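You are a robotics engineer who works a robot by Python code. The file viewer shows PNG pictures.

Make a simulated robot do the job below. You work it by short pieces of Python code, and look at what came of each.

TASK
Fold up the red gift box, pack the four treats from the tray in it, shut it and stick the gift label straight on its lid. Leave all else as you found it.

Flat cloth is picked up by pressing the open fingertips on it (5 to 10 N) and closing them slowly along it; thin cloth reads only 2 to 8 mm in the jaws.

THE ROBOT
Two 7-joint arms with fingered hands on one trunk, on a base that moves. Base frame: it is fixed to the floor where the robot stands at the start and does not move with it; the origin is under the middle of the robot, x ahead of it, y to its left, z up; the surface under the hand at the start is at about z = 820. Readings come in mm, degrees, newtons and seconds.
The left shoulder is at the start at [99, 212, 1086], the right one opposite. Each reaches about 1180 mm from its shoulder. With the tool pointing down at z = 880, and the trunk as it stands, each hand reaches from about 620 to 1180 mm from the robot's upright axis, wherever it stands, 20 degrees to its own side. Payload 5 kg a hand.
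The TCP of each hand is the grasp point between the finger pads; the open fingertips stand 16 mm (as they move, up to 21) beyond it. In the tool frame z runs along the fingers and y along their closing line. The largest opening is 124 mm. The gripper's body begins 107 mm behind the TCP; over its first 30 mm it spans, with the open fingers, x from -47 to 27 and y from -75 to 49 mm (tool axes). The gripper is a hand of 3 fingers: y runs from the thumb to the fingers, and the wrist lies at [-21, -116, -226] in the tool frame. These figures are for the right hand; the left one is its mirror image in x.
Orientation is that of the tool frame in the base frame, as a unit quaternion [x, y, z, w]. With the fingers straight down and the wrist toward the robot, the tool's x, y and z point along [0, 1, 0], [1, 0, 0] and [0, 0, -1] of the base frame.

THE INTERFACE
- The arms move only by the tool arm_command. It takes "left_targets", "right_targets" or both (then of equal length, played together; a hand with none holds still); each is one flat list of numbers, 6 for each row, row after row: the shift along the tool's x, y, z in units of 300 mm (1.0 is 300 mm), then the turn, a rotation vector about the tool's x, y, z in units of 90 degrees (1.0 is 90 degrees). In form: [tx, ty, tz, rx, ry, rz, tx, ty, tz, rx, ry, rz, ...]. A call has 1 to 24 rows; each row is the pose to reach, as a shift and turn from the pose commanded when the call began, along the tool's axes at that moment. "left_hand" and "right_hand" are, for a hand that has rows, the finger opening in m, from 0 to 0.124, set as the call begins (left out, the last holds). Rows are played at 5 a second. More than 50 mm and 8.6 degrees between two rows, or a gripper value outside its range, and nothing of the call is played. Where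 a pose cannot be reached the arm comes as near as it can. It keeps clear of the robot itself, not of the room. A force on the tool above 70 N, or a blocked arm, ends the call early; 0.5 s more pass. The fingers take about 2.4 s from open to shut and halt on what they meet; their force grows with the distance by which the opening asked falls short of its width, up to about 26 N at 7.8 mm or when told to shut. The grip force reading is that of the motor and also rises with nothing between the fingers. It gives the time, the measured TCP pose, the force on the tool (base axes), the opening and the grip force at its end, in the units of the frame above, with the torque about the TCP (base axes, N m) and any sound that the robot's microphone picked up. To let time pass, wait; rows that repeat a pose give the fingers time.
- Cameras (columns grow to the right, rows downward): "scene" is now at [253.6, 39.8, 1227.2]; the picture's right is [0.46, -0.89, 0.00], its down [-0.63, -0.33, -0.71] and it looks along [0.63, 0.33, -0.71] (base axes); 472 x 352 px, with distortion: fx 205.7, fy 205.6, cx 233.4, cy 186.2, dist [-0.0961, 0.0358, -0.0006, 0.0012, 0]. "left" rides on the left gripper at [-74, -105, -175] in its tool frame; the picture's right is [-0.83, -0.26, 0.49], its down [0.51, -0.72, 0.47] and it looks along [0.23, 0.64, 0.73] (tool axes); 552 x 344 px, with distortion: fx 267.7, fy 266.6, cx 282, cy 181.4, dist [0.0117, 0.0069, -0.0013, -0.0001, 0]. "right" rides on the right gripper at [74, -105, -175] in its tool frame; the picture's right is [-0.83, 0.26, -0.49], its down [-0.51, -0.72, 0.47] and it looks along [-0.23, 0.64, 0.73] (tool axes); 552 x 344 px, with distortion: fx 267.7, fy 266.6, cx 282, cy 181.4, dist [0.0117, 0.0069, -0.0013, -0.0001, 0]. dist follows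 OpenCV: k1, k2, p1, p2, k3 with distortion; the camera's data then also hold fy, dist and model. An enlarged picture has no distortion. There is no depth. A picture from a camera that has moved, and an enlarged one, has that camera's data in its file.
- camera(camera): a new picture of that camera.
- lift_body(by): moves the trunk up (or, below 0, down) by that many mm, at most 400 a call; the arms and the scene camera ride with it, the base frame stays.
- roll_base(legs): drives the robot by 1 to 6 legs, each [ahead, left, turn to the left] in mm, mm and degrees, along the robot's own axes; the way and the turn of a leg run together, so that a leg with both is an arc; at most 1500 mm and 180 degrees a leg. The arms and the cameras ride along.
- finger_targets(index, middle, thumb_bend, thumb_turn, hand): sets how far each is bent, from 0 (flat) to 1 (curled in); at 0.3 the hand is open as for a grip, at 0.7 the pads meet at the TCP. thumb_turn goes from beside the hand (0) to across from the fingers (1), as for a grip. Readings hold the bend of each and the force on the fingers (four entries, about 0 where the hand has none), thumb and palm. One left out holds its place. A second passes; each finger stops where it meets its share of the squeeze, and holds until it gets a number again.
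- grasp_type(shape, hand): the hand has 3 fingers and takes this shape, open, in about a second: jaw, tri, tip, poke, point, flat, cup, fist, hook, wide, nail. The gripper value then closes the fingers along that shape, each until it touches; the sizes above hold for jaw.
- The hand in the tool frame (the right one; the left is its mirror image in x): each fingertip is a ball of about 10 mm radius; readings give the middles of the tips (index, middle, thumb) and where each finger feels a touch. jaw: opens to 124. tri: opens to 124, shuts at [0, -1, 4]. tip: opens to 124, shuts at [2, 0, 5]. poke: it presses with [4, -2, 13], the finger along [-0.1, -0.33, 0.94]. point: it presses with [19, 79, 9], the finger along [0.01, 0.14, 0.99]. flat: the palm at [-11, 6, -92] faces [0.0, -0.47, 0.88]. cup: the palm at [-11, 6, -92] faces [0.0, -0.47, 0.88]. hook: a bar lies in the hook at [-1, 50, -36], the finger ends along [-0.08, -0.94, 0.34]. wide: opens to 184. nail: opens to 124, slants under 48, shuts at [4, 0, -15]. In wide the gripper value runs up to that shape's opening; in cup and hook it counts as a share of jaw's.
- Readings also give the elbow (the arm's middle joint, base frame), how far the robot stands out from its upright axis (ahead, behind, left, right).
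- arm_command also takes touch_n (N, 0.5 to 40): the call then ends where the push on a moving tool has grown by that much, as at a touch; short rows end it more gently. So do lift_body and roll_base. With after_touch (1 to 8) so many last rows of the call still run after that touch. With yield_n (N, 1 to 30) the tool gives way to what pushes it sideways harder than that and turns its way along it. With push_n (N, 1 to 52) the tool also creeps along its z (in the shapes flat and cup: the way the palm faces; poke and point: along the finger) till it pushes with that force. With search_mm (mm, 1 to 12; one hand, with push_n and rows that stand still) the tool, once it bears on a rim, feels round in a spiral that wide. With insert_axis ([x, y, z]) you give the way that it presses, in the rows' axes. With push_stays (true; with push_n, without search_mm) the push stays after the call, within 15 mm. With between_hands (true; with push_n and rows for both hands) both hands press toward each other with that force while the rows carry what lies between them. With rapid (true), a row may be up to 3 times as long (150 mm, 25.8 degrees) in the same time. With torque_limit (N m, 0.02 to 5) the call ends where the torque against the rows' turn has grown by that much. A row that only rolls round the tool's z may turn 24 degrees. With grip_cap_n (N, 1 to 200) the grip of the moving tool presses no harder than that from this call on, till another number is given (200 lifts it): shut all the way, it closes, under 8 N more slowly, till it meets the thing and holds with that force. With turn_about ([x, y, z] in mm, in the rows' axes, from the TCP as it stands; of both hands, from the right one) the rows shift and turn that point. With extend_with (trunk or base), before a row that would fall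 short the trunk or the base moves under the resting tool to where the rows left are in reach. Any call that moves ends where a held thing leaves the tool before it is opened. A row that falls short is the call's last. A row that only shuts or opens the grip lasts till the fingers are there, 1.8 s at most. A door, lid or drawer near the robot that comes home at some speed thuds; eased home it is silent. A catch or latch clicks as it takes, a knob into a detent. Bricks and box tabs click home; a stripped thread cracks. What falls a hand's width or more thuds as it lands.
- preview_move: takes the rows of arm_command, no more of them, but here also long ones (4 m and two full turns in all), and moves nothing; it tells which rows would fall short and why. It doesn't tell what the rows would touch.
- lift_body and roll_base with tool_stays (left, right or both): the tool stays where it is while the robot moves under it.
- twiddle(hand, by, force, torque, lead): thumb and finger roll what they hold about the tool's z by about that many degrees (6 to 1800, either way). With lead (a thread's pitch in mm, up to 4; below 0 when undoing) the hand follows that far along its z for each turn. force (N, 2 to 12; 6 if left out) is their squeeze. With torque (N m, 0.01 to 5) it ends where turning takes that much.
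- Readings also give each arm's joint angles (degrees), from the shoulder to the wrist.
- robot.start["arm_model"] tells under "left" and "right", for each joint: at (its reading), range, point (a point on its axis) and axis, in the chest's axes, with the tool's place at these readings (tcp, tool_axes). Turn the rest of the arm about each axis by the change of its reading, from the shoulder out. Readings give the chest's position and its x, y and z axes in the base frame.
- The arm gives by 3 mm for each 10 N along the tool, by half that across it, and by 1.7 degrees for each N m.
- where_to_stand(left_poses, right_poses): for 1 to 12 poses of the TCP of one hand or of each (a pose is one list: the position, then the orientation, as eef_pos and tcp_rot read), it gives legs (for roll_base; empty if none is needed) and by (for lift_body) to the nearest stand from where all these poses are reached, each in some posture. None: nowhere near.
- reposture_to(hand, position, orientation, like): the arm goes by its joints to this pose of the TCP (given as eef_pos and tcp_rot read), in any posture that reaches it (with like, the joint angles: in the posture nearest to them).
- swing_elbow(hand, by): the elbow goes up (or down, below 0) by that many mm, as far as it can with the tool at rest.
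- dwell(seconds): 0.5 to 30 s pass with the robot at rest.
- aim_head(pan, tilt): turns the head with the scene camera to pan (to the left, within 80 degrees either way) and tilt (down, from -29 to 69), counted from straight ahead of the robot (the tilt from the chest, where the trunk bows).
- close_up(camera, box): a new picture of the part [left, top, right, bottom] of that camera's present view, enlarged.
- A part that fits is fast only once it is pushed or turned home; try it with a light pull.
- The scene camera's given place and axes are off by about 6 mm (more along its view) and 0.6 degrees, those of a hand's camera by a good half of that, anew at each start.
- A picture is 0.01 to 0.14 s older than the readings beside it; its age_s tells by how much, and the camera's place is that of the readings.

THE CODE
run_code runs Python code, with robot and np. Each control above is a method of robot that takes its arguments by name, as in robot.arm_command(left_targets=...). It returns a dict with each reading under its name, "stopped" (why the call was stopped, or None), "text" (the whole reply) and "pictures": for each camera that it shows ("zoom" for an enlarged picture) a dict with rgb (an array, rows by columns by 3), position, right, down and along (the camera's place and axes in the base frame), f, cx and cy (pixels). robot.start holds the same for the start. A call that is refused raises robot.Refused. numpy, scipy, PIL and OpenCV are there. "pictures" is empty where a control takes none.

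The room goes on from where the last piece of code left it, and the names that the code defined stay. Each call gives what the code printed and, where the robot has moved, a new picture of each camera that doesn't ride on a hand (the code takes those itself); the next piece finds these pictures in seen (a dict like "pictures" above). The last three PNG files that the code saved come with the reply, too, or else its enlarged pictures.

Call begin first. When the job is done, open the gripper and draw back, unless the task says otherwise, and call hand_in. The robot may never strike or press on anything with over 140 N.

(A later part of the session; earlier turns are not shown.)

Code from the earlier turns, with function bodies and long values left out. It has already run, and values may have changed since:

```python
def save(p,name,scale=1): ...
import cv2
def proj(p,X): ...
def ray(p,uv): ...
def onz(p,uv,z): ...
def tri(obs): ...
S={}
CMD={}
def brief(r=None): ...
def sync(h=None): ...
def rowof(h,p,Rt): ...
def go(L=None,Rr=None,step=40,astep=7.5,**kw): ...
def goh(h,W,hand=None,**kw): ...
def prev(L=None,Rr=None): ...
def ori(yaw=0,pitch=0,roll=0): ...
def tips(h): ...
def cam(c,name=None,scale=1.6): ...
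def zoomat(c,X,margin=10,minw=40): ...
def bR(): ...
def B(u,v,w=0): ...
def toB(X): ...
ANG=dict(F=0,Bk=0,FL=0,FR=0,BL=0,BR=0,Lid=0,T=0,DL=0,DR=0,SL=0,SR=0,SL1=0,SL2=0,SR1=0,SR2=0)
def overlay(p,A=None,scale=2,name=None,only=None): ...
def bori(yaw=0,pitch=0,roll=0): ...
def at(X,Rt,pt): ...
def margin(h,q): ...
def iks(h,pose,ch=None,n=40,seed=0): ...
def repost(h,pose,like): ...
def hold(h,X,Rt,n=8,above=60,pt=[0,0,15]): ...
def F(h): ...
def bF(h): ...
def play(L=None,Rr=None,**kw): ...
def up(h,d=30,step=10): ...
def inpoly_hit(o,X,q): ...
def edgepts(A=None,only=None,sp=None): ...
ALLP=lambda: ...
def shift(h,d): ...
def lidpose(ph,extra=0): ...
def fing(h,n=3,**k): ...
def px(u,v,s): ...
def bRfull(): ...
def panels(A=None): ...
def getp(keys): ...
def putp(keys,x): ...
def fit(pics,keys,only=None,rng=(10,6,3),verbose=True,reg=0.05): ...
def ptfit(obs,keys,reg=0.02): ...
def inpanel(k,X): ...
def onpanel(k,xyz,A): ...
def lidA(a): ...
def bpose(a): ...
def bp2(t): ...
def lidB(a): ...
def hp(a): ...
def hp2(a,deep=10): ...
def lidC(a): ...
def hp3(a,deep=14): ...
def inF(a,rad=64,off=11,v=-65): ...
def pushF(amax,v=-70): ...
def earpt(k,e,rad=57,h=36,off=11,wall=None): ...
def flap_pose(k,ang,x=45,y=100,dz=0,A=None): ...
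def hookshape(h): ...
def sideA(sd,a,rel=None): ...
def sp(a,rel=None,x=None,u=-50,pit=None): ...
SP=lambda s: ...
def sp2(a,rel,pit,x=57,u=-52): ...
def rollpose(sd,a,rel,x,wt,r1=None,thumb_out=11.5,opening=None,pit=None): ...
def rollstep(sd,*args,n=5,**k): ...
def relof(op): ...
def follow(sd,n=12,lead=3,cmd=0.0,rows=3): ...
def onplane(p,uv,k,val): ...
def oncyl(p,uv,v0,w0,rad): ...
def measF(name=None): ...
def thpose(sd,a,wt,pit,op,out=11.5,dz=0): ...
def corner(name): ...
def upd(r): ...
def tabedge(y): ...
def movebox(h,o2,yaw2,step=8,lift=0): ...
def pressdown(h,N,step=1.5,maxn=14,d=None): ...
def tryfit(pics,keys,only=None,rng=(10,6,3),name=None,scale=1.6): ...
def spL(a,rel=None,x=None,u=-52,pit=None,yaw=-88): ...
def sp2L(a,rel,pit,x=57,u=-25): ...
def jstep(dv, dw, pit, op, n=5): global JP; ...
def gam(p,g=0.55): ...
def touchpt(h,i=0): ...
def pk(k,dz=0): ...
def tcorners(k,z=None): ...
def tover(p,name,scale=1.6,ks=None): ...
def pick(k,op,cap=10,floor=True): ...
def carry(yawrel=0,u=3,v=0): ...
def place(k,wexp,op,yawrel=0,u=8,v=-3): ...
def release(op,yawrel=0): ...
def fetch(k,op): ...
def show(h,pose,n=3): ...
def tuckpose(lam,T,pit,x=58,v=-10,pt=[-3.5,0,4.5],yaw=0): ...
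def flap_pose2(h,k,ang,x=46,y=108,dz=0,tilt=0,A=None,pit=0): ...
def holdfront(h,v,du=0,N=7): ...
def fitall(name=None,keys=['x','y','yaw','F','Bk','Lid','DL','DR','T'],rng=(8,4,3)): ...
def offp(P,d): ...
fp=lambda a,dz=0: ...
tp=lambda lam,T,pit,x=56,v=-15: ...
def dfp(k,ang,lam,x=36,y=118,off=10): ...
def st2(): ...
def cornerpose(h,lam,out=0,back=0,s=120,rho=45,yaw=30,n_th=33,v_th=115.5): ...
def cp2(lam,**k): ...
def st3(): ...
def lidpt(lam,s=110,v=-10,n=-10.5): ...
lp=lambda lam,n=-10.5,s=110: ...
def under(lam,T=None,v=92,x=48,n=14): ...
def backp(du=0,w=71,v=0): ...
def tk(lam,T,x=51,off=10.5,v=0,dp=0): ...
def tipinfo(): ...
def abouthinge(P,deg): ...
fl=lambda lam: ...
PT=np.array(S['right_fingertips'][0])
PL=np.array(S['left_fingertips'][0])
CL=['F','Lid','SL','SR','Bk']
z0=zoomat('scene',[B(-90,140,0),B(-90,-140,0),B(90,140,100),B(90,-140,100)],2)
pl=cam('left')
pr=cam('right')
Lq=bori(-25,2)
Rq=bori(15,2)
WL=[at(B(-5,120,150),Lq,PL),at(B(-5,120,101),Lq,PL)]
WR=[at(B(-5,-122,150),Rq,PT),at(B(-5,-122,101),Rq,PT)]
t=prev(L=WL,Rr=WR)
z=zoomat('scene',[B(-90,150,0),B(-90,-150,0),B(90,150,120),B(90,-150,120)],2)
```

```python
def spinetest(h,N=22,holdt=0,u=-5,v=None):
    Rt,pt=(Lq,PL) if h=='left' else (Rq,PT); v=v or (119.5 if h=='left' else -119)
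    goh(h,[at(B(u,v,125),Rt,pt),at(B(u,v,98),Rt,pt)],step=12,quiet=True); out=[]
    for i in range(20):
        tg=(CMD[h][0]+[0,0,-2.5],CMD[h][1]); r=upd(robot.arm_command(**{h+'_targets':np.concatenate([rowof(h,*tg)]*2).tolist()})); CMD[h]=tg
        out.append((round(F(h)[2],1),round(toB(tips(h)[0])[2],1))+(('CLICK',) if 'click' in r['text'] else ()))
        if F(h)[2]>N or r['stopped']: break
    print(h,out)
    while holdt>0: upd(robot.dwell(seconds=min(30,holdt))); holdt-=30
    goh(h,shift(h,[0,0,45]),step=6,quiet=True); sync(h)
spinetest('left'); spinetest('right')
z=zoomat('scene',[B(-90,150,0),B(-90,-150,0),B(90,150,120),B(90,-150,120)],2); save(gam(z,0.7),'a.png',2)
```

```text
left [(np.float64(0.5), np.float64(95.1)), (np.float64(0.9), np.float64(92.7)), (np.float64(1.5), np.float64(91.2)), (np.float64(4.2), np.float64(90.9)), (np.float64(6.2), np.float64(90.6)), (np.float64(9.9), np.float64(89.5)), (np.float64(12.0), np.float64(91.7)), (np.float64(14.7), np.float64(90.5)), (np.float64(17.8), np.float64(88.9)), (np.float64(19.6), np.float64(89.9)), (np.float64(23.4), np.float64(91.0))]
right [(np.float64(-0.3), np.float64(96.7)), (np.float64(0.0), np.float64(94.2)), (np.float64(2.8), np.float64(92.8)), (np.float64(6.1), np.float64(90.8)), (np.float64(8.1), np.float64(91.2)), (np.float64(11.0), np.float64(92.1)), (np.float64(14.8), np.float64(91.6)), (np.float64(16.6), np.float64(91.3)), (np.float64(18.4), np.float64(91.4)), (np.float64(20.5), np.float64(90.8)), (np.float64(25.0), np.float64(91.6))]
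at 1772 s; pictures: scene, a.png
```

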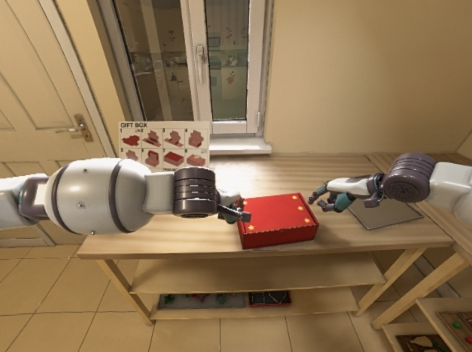

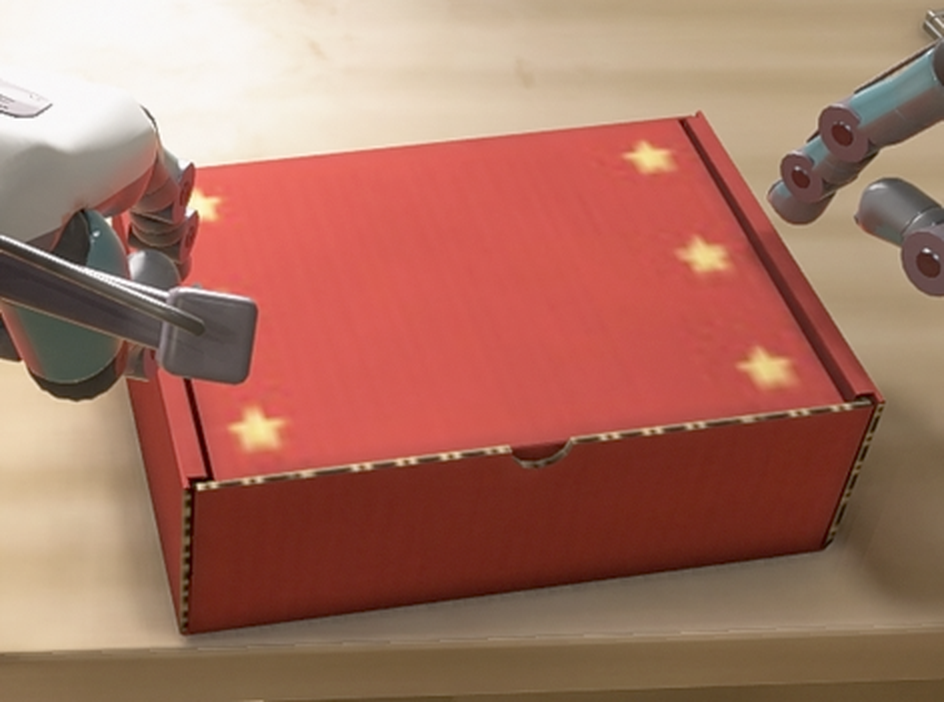

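```python
go(L=shift('left',[0,30,80]),Rr=shift('right',[-60,-120,110]),step=25,quiet=True)
upd(robot.grasp_type(shape='jaw',hand='left'))
W=(np.array([520,600,1080.]),ori(-10,10))
t=prev(L=[(np.array([560,350,1080.]),ori(-15,8)),W])
if 'every row' in t: go(L=[(np.array([560,350,1080.]),ori(-15,8)),W],step=30,quiet=True)
upd(robot.aim_head(pan=30,tilt=35))
DP=[[540,470,821],[540,640,821],[740,470,900],[740,640,900],[540,560,920]]
zs=zoomat('scene',DP,3); save(zs,'a.png',2)
pl=cam('left','b.png'); zl=zoomat('left',DP,3); save(zl,'c.png',1.7); brief()
```

```text
every row is in reach
l p=[ 520.   600.  1078.7] F=[-0.2 -0.3  0.4] w=118.3 ff=[0.0, 0.0, 0.1, 0.1, 0.0, 0.0] q=[108, 88, -75, 106, 87, -49, 5]
r p=[ 568.8 -310.9 1044.7] F=[-0.9  0.3  0.7] w=119.0 ff=[0.1, 0.1, 0.0, 0.0, 0.1, 0.0] q=[121, 81, -91, 115, 88, -54, 6]
at 1781 s; pictures: scene, a.png, b.png, c.png
```

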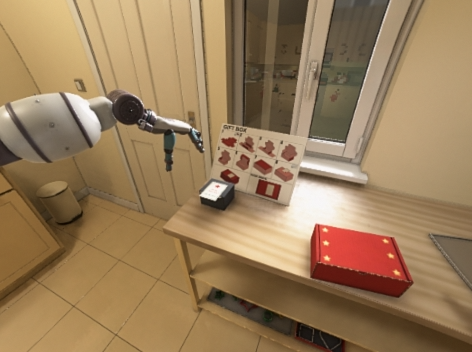

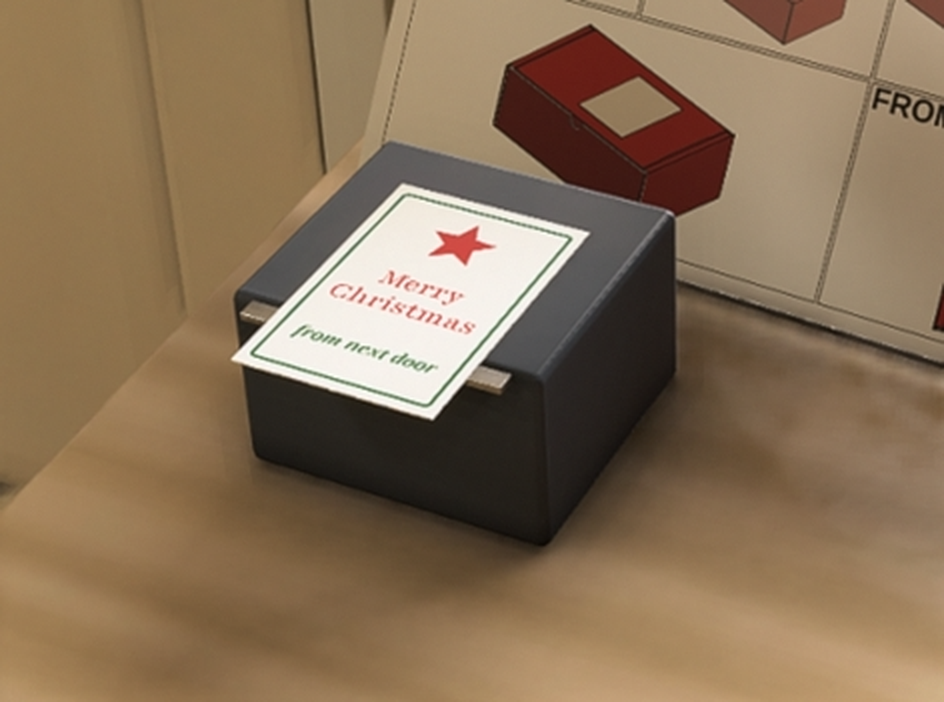

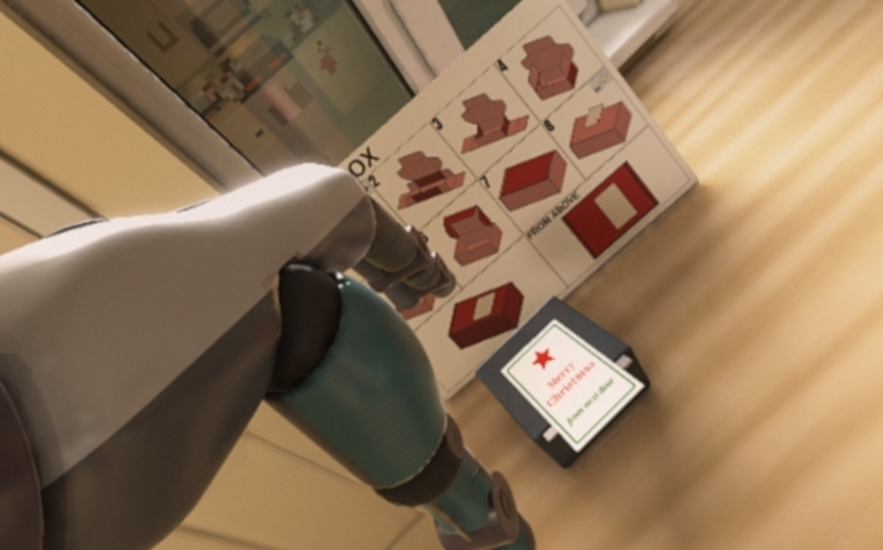

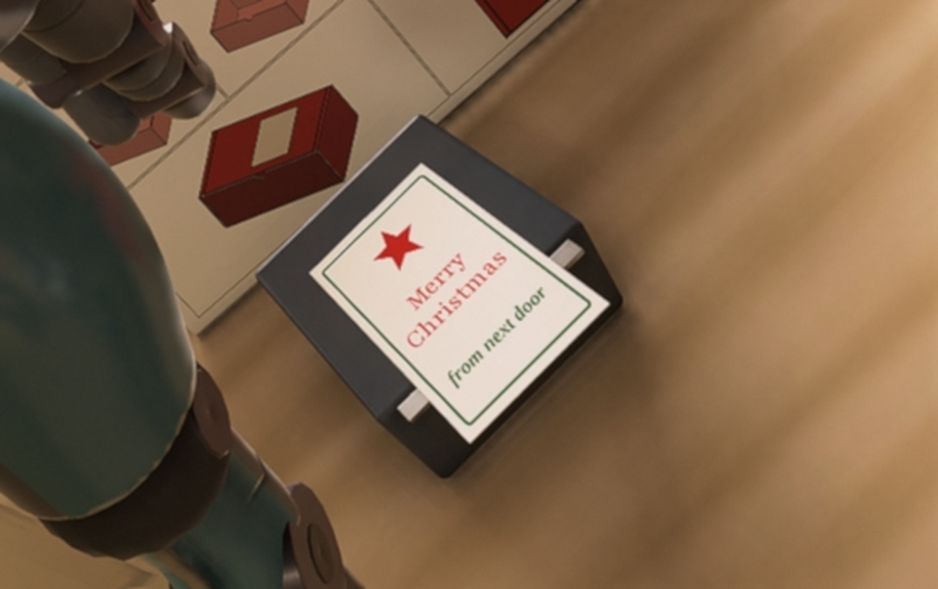

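```python
def T2(a,b): 
    X,res=tri([(zs,px(*a,2)),(zl,px(*b,1.7))]); return X,res
LC=[]
for a,b in (((402,183),(309,273)),((588,232),(422,162)),((433,420),(610,304)),((231,360),(471,444))):
    X,res=T2(a,b); LC.append(X); print('label',X.round(1),res.round(1))
LC=np.array(LC)
print('sides',[round(np.linalg.norm(LC[i]-LC[(i+1)%4]),1) for i in range(4)])
d=(LC[0]+LC[1]-LC[2]-LC[3])/2; print('heading',np.degrees(np.arctan2(d[1],d[0])),'slope',np.degrees(np.arcsin(d[2]/np.linalg.norm(d))))
w=(LC[0]+LC[3]-LC[1]-LC[2])/2; print('left dir',np.degrees(np.arctan2(w[1],w[0]))-90,w[2])
for nm,a,b in (('dFL',(388,141),(256,276)),('dFR',(678,211),(421,114)),('dNR',(543,378),(580,223)),('dNL',(234,294),(375,417)),('barL back',(252,301),(397,406)),('barL front',(240,313),(409,421)),('barR back',(512,374),(569,238)),('barR front',(501,388),(585,251)),('footNR',(546,546),(623,303)),('footNL',(254,455),(445,479))):
    X,res=T2(a,b); print(nm,X.round(1),res.round(1))
zc=zoomat('left',[[770,300,821],[750,430,821],[800,300,930],[780,430,930]],3); save(zc,'a.png',1.7)
```

```text
label [657.6 602.7 890.8] [1.6 1.6]
label [669.  527.  893.1] [1.4 1.4]
label [557.9 507.2 891.2] [1.8 1.8]
label [544.4 582.1 890.8] [1.8 1.8]
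sides [np.float64(76.6), np.float64(112.9), np.float64(76.0), np.float64(115.1)]
heading 10.22515638597142 slope 0.4728825467160413
left dir 9.367421889127812 -1.3396989874229348
dFL [678.5 627.3 888.6] [1.9 1.9]
dFR [700.  511.  889.5] [2.9 2.9]
dNR [596.  492.8 889.4] [2.6 2.6]
dNL [577.5 610.5 886.8] [0.6 0.6]
barL back [574.5 599.5 889.9] [1. 1.]
barL front [566.7 598.3 889.8] [1.5 1.5]
barR back [591.2 501.  891.2] [1.8 1.8]
barR front [583.  499.7 890.8] [2.3 2.3]
footNR [595.  493.3 816.9] [2.7 2.7]
footNL [574.2 608.3 817.3] [2. 2.]
at 1781 s; pictures: a.png
```

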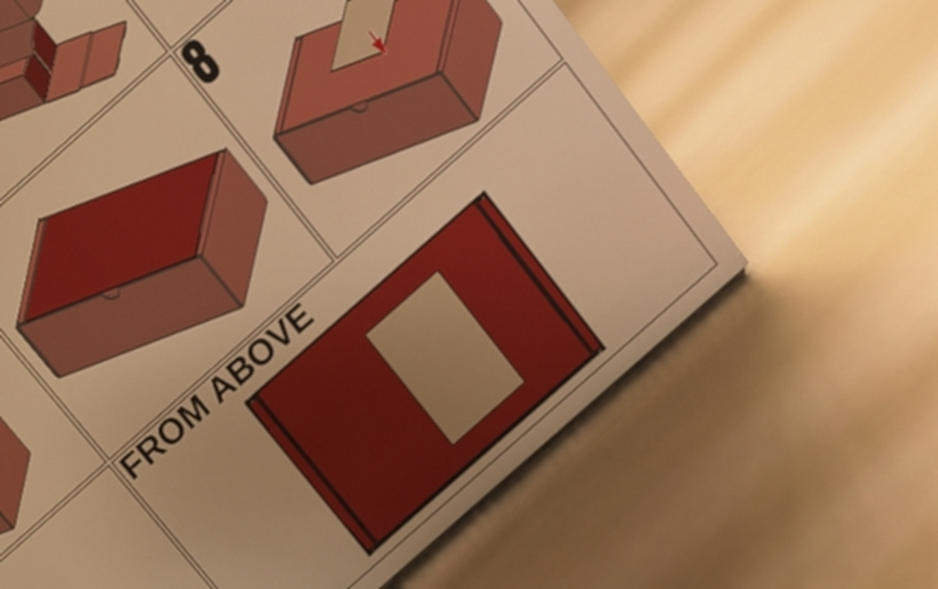

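```python
H=cv2.getPerspectiveTransform(np.float32([(247,402),(484.5,193),(604,349),(370,554)]),np.float32([(80,123.5),(80,-123.5),(-80,-123.5),(-80,123.5)]))
q=cv2.perspectiveTransform(np.float32([[(366,335),(438,271),(524,382),(454,444)]]),H)[0]; print(q.round(1),q.mean(0))
LY=9.9; LE=np.array([np.cos(np.radians(LY)),np.sin(np.radians(LY)),0]); LN=np.array([-LE[1],LE[0],0])
LNEAR=(LC[2]+LC[3])/2; LNEAR[2]=893.5
GP=[3,0,4.5]
def labpose(d=12,dz=0,pit=76): return at(LNEAR+LE*d+[0,0,dz],ori(LY,pit),GP)
boxp=at(B(-45,-18,112),bori(0,68),GP)
for nm,w in(('pick',labpose()),('pre',labpose(-40)),('lift',labpose(-40,90)),('mid',(np.array([500,250,1000.]),ori(14,72))),('box',boxp)):
    s=[x for x in iks('left',w) if x[1][5]<0 and x[1][1]<100]
    print(nm,[(round(m),q.round().astype(int).tolist(),e.round().tolist()) for m,q,e in s[:2]])
prev(L=[(np.array([480,570,1020.]),ori(0,45)),labpose(-60,40),labpose(-40),labpose(),labpose(-40,90),(np.array([500,250,1000.]),ori(14,72)),boxp])
```

```text
[[ 57.2  17.8]
 [ 57.6 -57.5]
 [-56.9 -57.3]
 [-57.3  16.7]] [  0.1 -20.1]
pick [(32, [24, 57, -22, 103, -92, -46, 140], [-97.0, 631.0, 966.0]), (30, [50, 70, -62, 103, -79, -65, 142], [-28.0, 683.0, 1070.0])]
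pre [(33, [15, 60, -19, 109, -91, -51, 139], [-134.0, 643.0, 990.0]), (31, [46, 75, -63, 109, -79, -71, 141], [-51.0, 693.0, 1094.0])]
lift [(26, [19, 13, 24, 118, 101, -10, -80], [-125.0, 355.0, 776.0]), (26, [85, 83, -99, 118, -70, -73, 139], [-41.0, 711.0, 1182.0])]
mid [(11, [41, 46, -49, 133, -66, -70, 85], [0.0, 570.0, 903.0]), (11, [22, 24, -23, 133, -68, -43, 72], [-103.0, 417.0, 795.0])]
box [(31, [52, 8, -65, 105, -76, -81, 74], [133.0, 287.0, 811.0]), (24, [62, 11, -75, 105, -69, -91, 78], [193.0, 319.0, 852.0])]
every row is in reach
at 1781 s; pictures: scene
```

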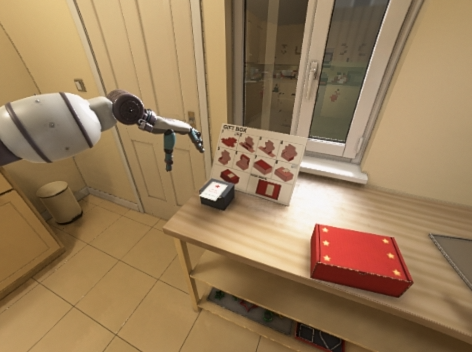

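```python
W=[(np.array([480,570,1020.]),ori(0,45)),labpose(-70,40),labpose(-45)]
r=go(L=W,lh=0.032,step=20,astep=4)
LP=[LNEAR+LN*60-LE*30+[0,0,-30],LNEAR-LN*60-LE*30+[0,0,-30],LNEAR+LN*60+LE*130+[0,0,10],LNEAR-LN*60+LE*130+[0,0,10],LNEAR-LE*60+[0,0,40]]
zs=zoomat('scene',LP,3); save(zs,'a.png',2)
pl=cam('left','b.png'); zl=zoomat('left',LP[:4],3); save(zl,'c.png',1.7)
```

```text
l p=[504.8 534.2 893.9] F=[-0.3 -0.4  0. ] w=32.0 ff=[0.1, 0.0, 0.0, 0.0, 0.0, 0.1] q=[105, 73, -132, 110, -70, -87, 146]
r p=[ 567.1 -312.1 1046.3] F=[0.7 1.1 0.4] w=119.0 ff=[0.0, 0.0, 0.0, 0.0, 0.0, 0.1] q=[126, 82, -95, 115, 89, -54, 6]
  > left joints allow a turn about the tool's z of: [110.0, -50.0]
at 1786 s; pictures: scene, a.png, b.png, c.png
```

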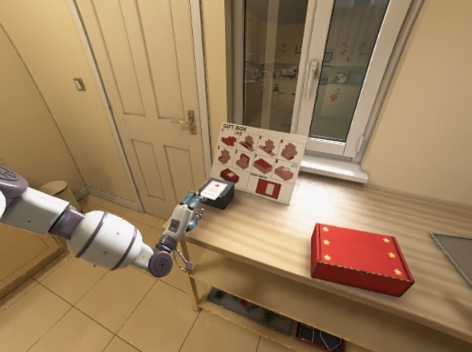

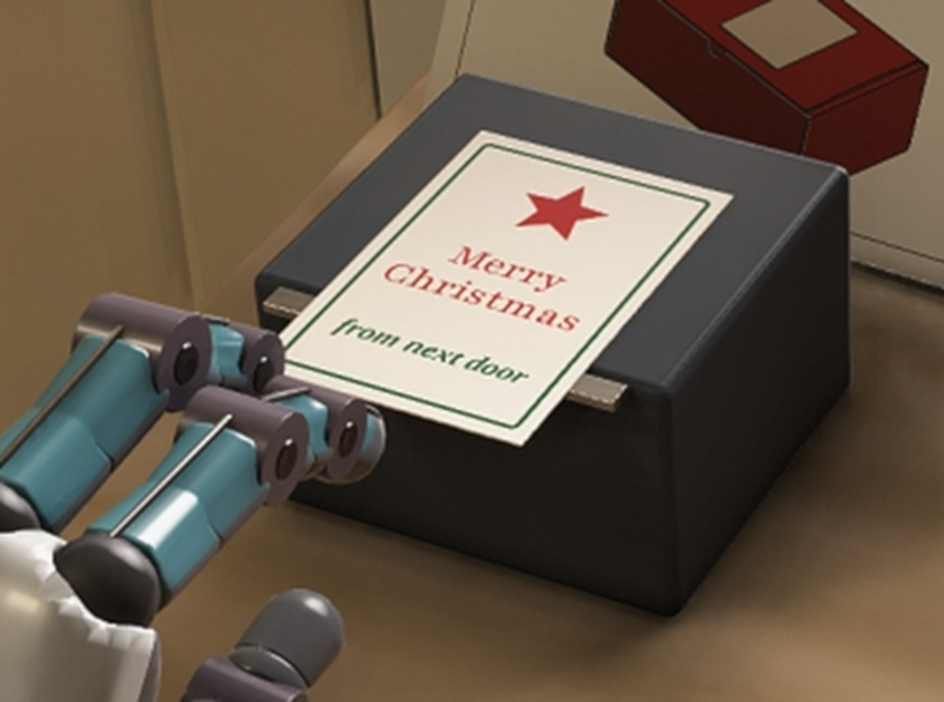

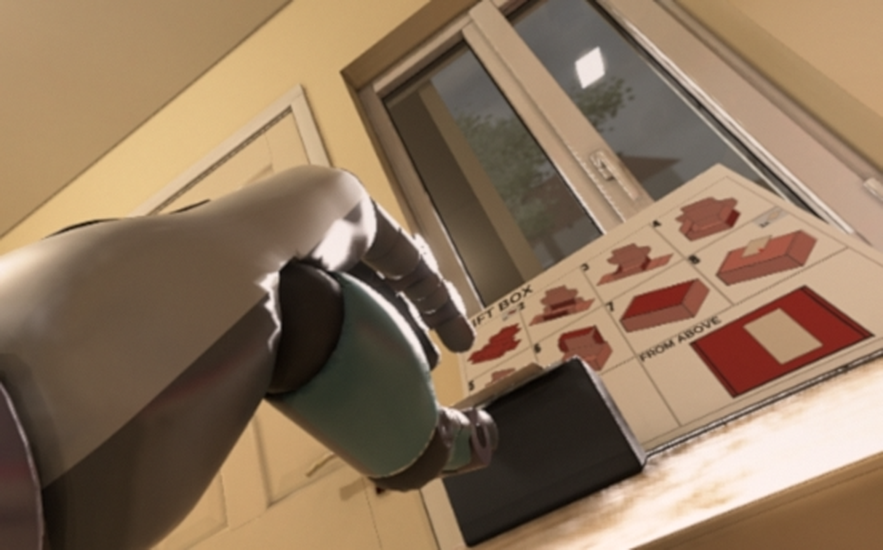

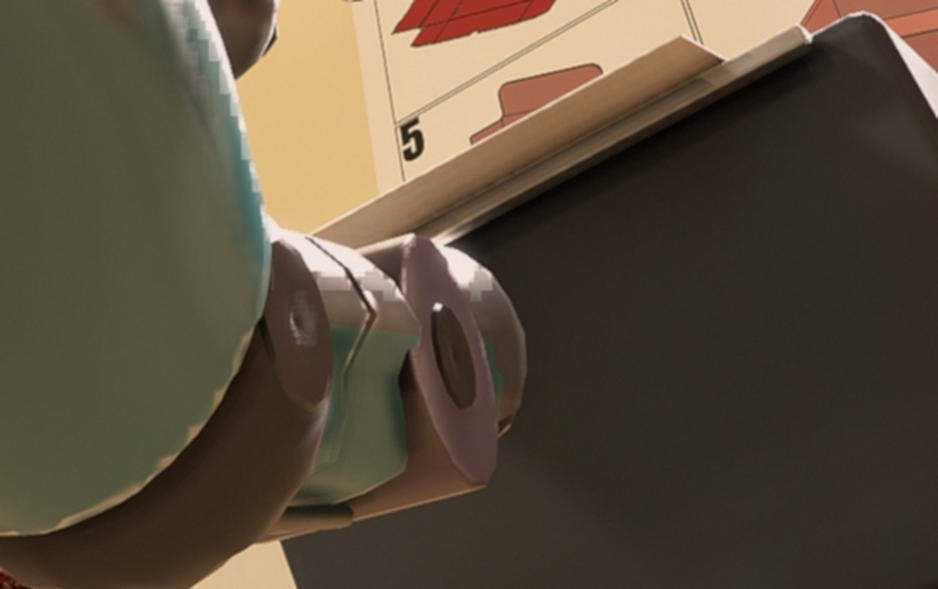

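```python
X,res=T2((523,446),(682,35)); print(X.round(1),res.round(1))
v=ray(zl,[px(682,35,1.7)])[0]; o=np.array(zl['position']); 
for xx in (552,556,560): t=(xx-o[0])/v[0]; print((o+v*t).round(1))
print('bar',T2((615,408),(800,27)))
print(onz(zs,[px(*u,2) for u in((481,130),(734,195),(523,446))],X[2]).round(1))
print(tips('left').round(1))
# fingertip as seen by the scene camera, to compare frames
print(((proj(zs,tips('left'))+0.5)*2-0.5).round())
```

```text
[560.  506.9 891.4] [0.1 0.1]
[552.  504.  889.3]
[556.  505.4 890.3]
[560.  506.8 891.3]
bar (array([585.4, 499.2, 890.1]), array([0.1, 0.1]))
[[659.  602.6 891.4]
 [673.4 528.3 891.4]
 [560.  507.1 891.4]]
[[517.1 528.6 916.4]
 [513.9 551.5 918.9]
 [502.6 533.6 866.6]]
[[324. 423.]
 [240. 386.]
 [285. 614.]]
at 1786 s; pictures: none, as the robot has not moved
```

```python
import inspect
sync(); brief()
print(tips('left'))
pl=cam('left','l.png',1.7)
zs=zoomat('scene',[[470,480,860],[470,640,860],[720,640,900],[720,480,900],[600,480,820]],5); save(zs,'zs.png',2)
ps=cam('scene','s.png',2)
```

```text
l p=[504.8 534.2 893.9] F=[-0.3 -0.4  0. ] w=32.0 ff=[0.1, 0.0, 0.0, 0.0, 0.0, 0.1] q=[105, 73, -132, 110, -70, -87, 146]
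r p=[ 567.1 -312.1 1046.3] F=[0.7 1.1 0.4] w=119.0 ff=[0.0, 0.0, 0.0, 0.0, 0.0, 0.1] q=[126, 82, -95, 115, 89, -54, 6]
[[517.1 528.6 916.4]
 [513.9 551.5 918.9]
 [502.6 533.6 866.6]]
at 1786 s; pictures: l.png, zs.png, s.png
```

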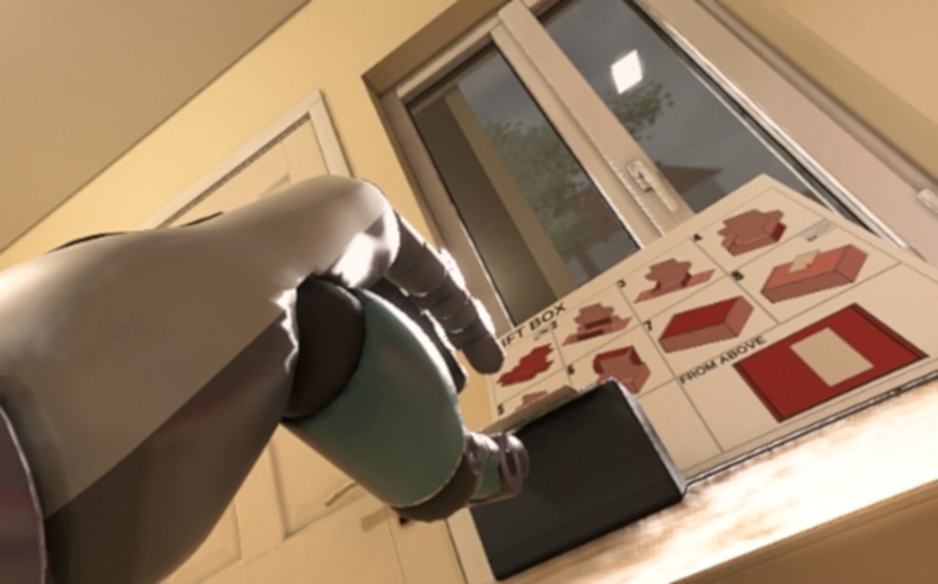

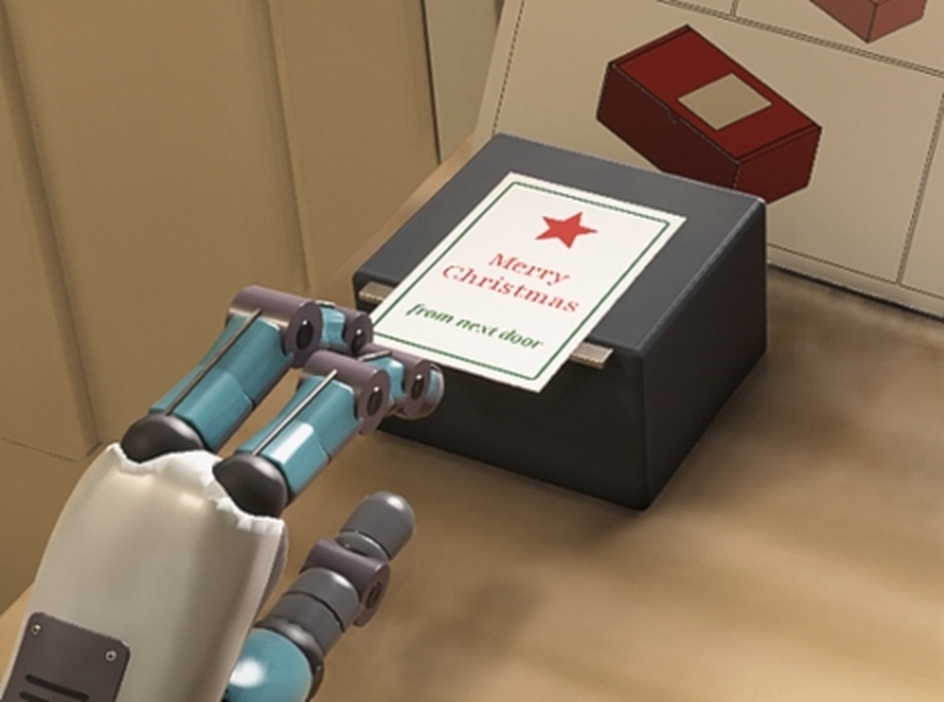

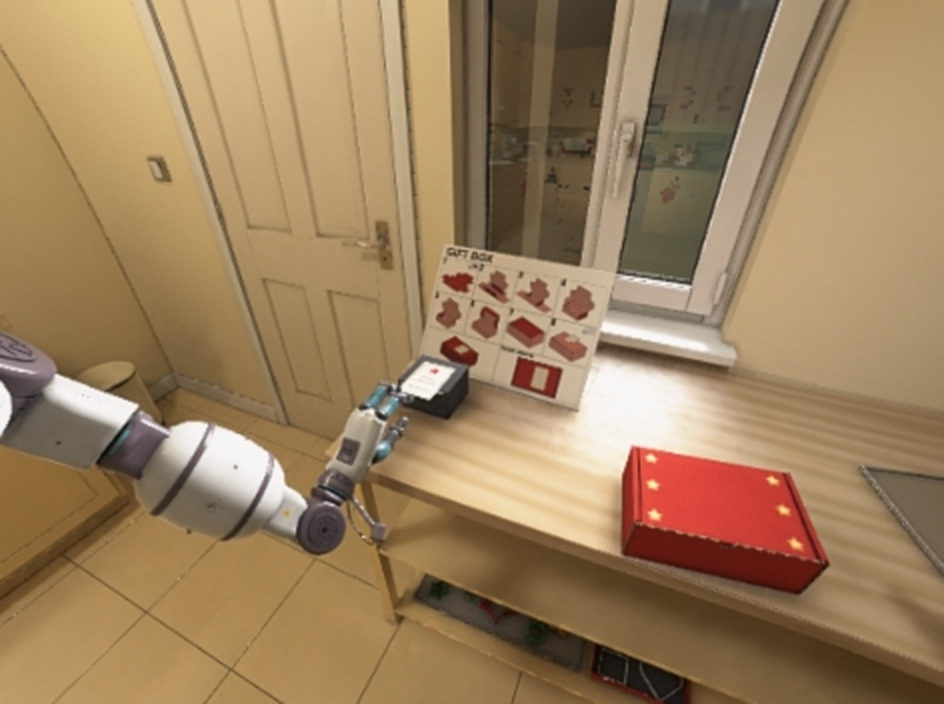

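```python
z1=robot.close_up(camera='left',box=[420,120,552,260])['pictures']['zoom']; save(z1,'z1.png',1.7)
z2=robot.close_up(camera='scene',box=[200,115,315,210])['pictures']['zoom']; save(z2,'z2.png',2)
z3=robot.close_up(camera='left',box=[250,180,380,290])['pictures']['zoom']; save(z3,'z3.png',1.7)
```

```text
at 1786 s; pictures: z1.png, z2.png, z3.png
```

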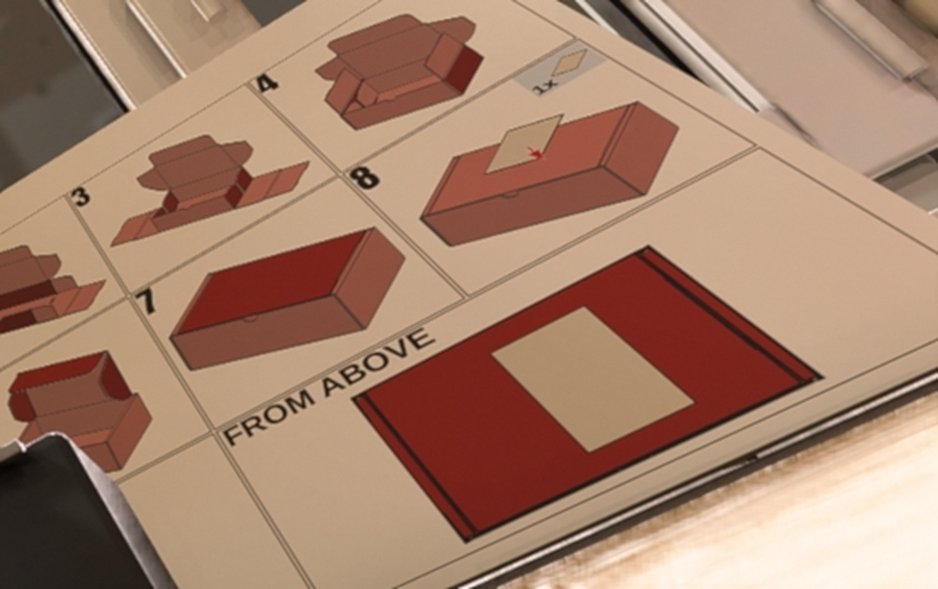

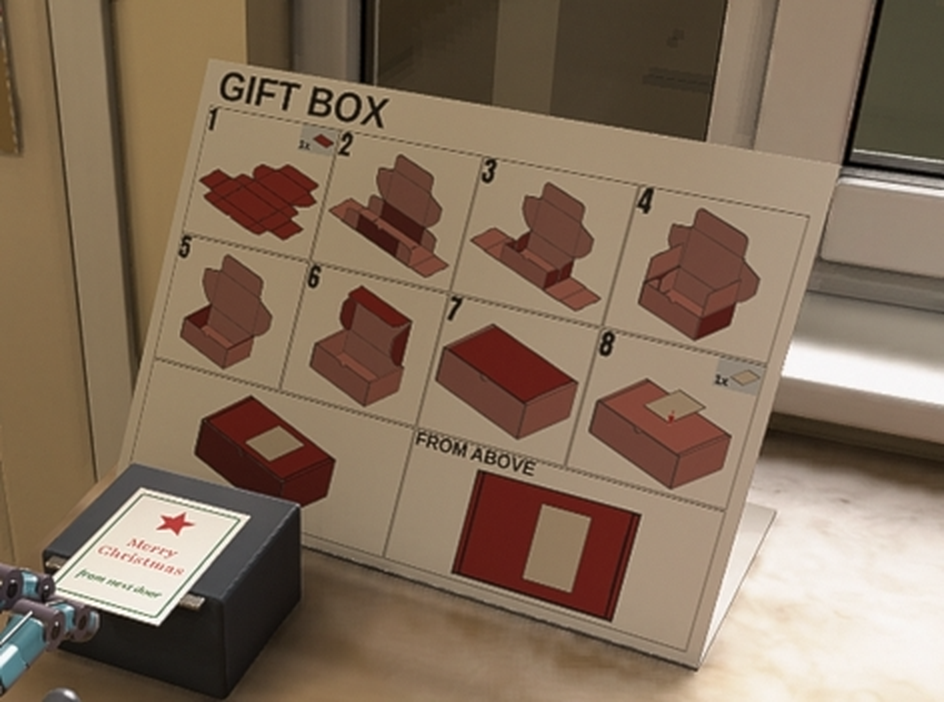

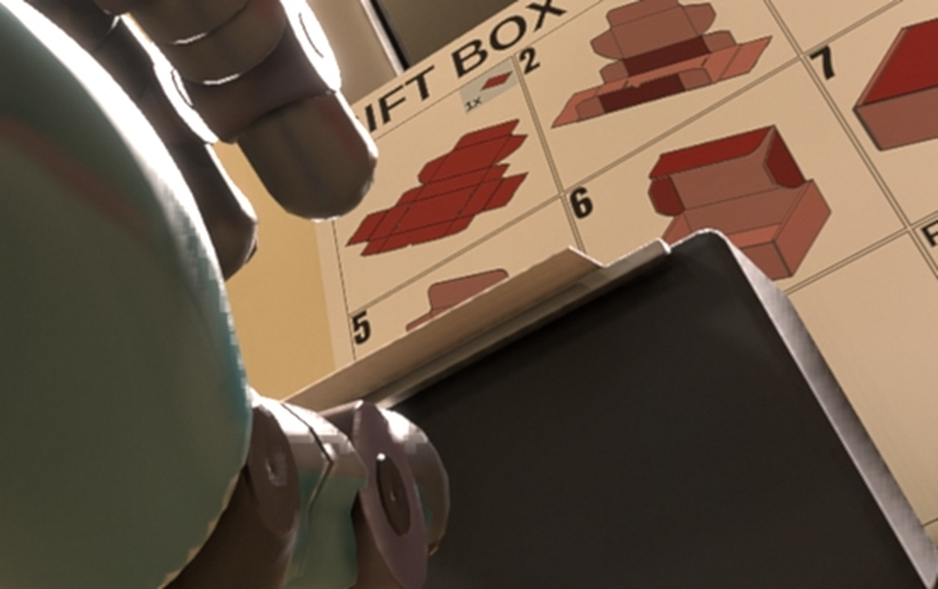

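```python
LNEAR=np.array([553,544.5,891.4])
prev(L=[labpose(-10,0),labpose(10,0)])
r=goh('left',[labpose(-10,0),labpose(10,0)],step=8,touch_n=2.5)
print(tips('left'))
zl=robot.close_up(camera='left',box=[230,170,380,300])['pictures']['zoom']; save(zl,'zl.png',1.7)
zs=zoomat('scene',[[500,480,860],[500,640,860],[720,640,900],[720,480,900],[600,480,820]],5); save(zs,'zs.png',2)
```

```text
every row is in reach
l p=[558.5 542.2 893.1] F=[ 0.4 -0.8  0.1] w=32.0 ff=[0.0, 0.0, 0.1, 0.1, 0.0, 0.0] q=[98, 71, -120, 104, -68, -81, 147]
r p=[ 567.5 -311.9 1046. ] F=[0.3 0.4 0. ] w=119.0 ff=[0.1, 0.0, 0.0, 0.0, 0.0, 0.1] q=[126, 81, -96, 115, 89, -54, 6]
  > left joints allow a turn about the tool's z of: [120.0, -240.0]
[[570.8 536.6 915.5]
 [567.6 559.5 918.1]
 [556.2 541.6 865.8]]
at 1788 s; pictures: scene, zl.png, zs.png
```

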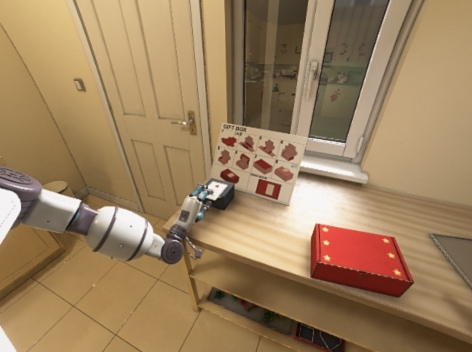

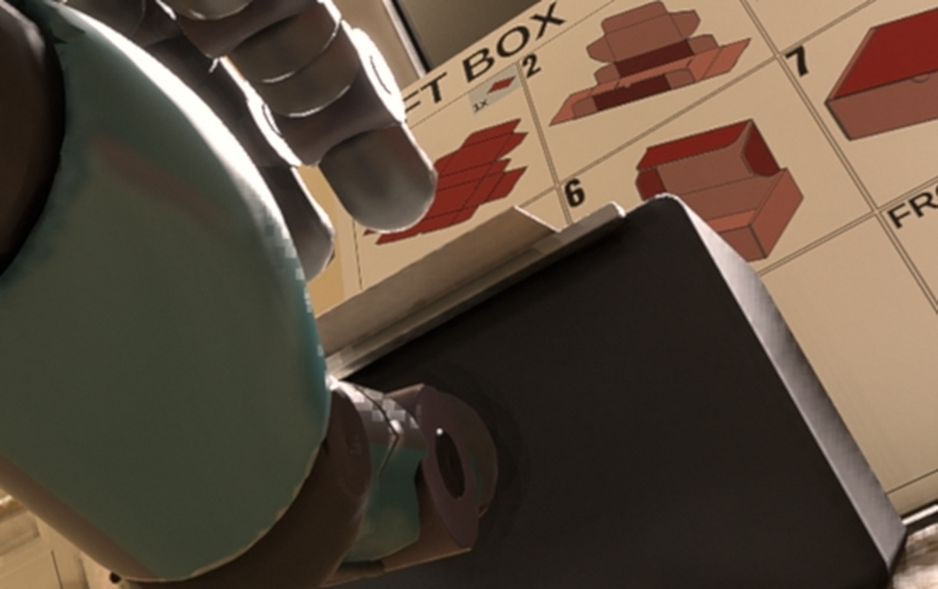

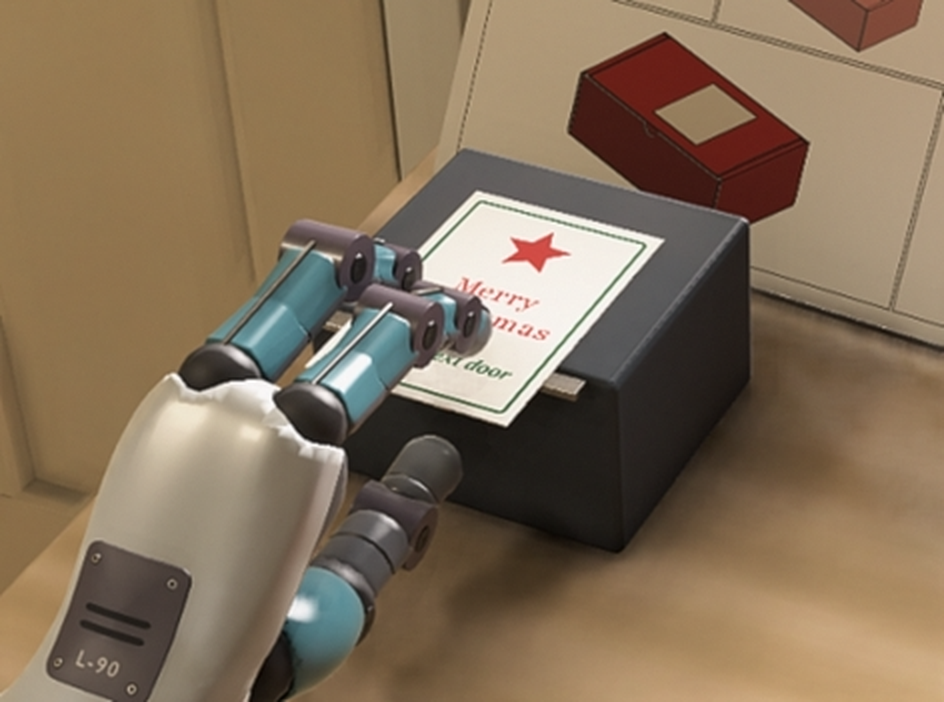

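```python
r=play(L=[CMD['left']]*6,lh=0.010)
print(tips('left'))
zl=robot.close_up(camera='left',box=[230,170,380,300])['pictures']['zoom']; save(zl,'zl.png',1.7)
zs=zoomat('scene',[[520,490,860],[520,620,860],[700,620,900],[700,490,900]],2); save(zs,'zs.png',2)
```

```text
l p=[558.  541.9 894. ] F=[ 0.8 -0.8  0.6] w=8.3 ff=[0.0, 0.0, 0.0, 0.0, 0.0, 0.1] q=[98, 71, -120, 104, -68, -81, 147]
r p=[ 567.3 -312.  1046.1] F=[ 0.6 -0.8 -0.2] w=119.0 ff=[0.0, 0.0, 0.1, 0.0, 0.0, 0.0] q=[126, 81, -96, 115, 89, -54, 6]
STOPPED: stopped in row 6 (left hand): the held thing left the tool; the commanded pose is now the measured one
  > left joints allow a turn about the tool's z of: [120.0, -240.0]
  > stopped in row 6 (left hand): the held thing left the tool; the commanded pose is now the measured one
[[567.1 535.  907.5]
 [563.2 559.  906.5]
 [558.1 542.7 877.8]]
at 1791 s; pictures: scene, zl.png, zs.png
```

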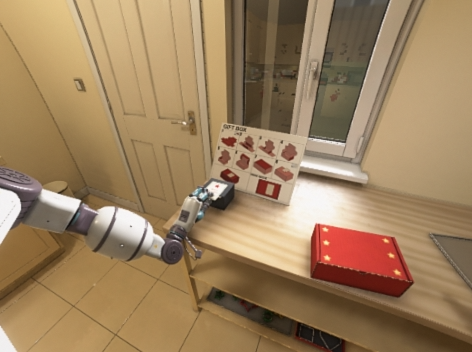

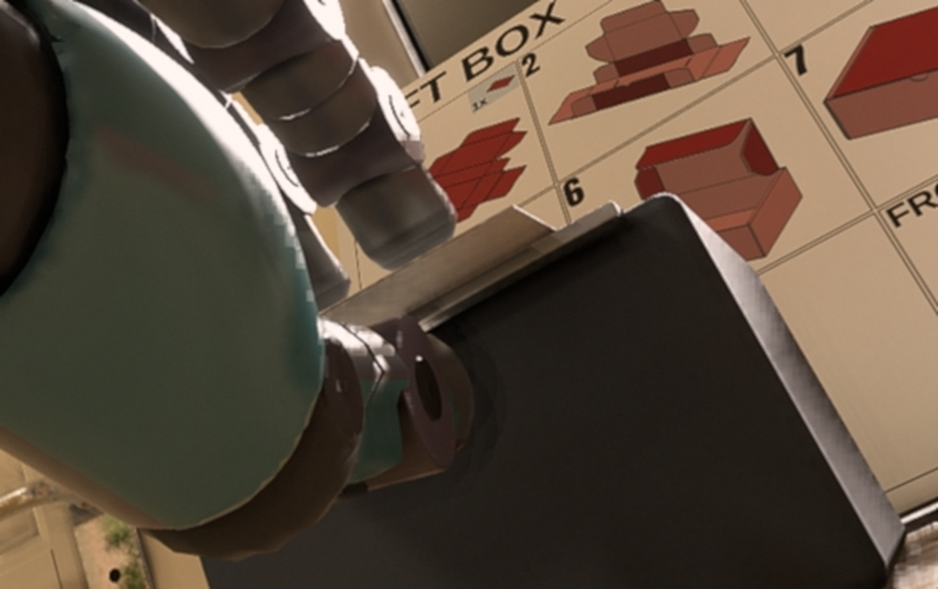

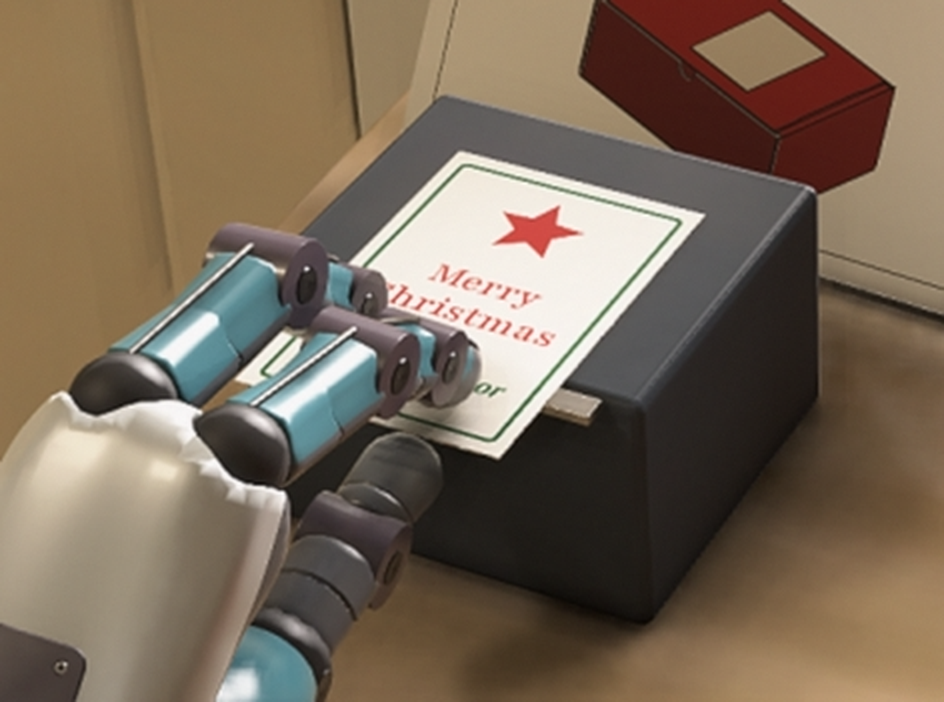

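```python
sync()
r=goh('left',shift('left',LE*4+[0,0,-0.5]),step=2,touch_n=2.5)
print(tips('left'))
r=play(L=[CMD['left']]*8,lh=0.0,grip_cap_n=12)
print(tips('left'), S['left_grip_force'] if 'left_grip_force' in S else [k for k in S if k.startswith('left')])
zl=robot.close_up(camera='left',box=[230,170,380,300])['pictures']['zoom']; save(zl,'zl.png',1.7)
zs=zoomat('scene',[[520,490,860],[520,620,860],[700,620,900],[700,490,900]],2); save(zs,'zs.png',2)
```

```text
l p=[561.5 543.2 893.4] F=[-0.5  0.1 -0.3] w=8.2 ff=[0.0, 0.1, 0.1, 0.0, 0.1, 0.1] q=[98, 70, -120, 103, -68, -81, 147]
r p=[ 567.3 -312.  1046. ] F=[ 0.3  0.4 -0.1] w=119.0 ff=[0.1, 0.0, 0.0, 0.0, 0.1, 0.0] q=[126, 81, -96, 115, 89, -54, 6]
  > left joints allow a turn about the tool's z of: [120.0, -240.0]
[[571.7 535.4 905.4]
 [566.7 560.3 905.9]
 [561.6 544.  877.2]]
l p=[562.1 545.4 894.8] F=[1.6 1.6 4.1] w=1.1 ff=[7.9, 4.0, 0.0, 0.0, 8.0, 0.0] q=[98, 70, -120, 103, -68, -81, 147]
r p=[ 567.2 -312.1 1046. ] F=[ 0.  -0.1 -0.2] w=119.0 ff=[0.0, 0.1, 0.0, 0.1, 0.0, 0.1] q=[126, 81, -96, 115, 89, -54, 6]
  > left joints allow a turn about the tool's z of: [120.0, -240.0]
[[570.6 537.3 903. ]
 [567.1 561.1 903. ]
 [562.5 545.5 887.4]] ['left_eef_pos', 'left_tcp_rot', 'left_ft_force', 'left_wrist_torque', 'left_gripper_width', 'left_gripper_force', 'left_shape', 'left_bend', 'left_finger forces', 'left_fingertips', 'left_joint angles', 'left_elbow', 'left_mean force', "left joints allow a turn about the tool's z of", 'left hand out of reach, approached as far as the arm can', 'left_still pressing with', 'left_touch']
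at 1794 s; pictures: scene, zl.png, zs.png
```

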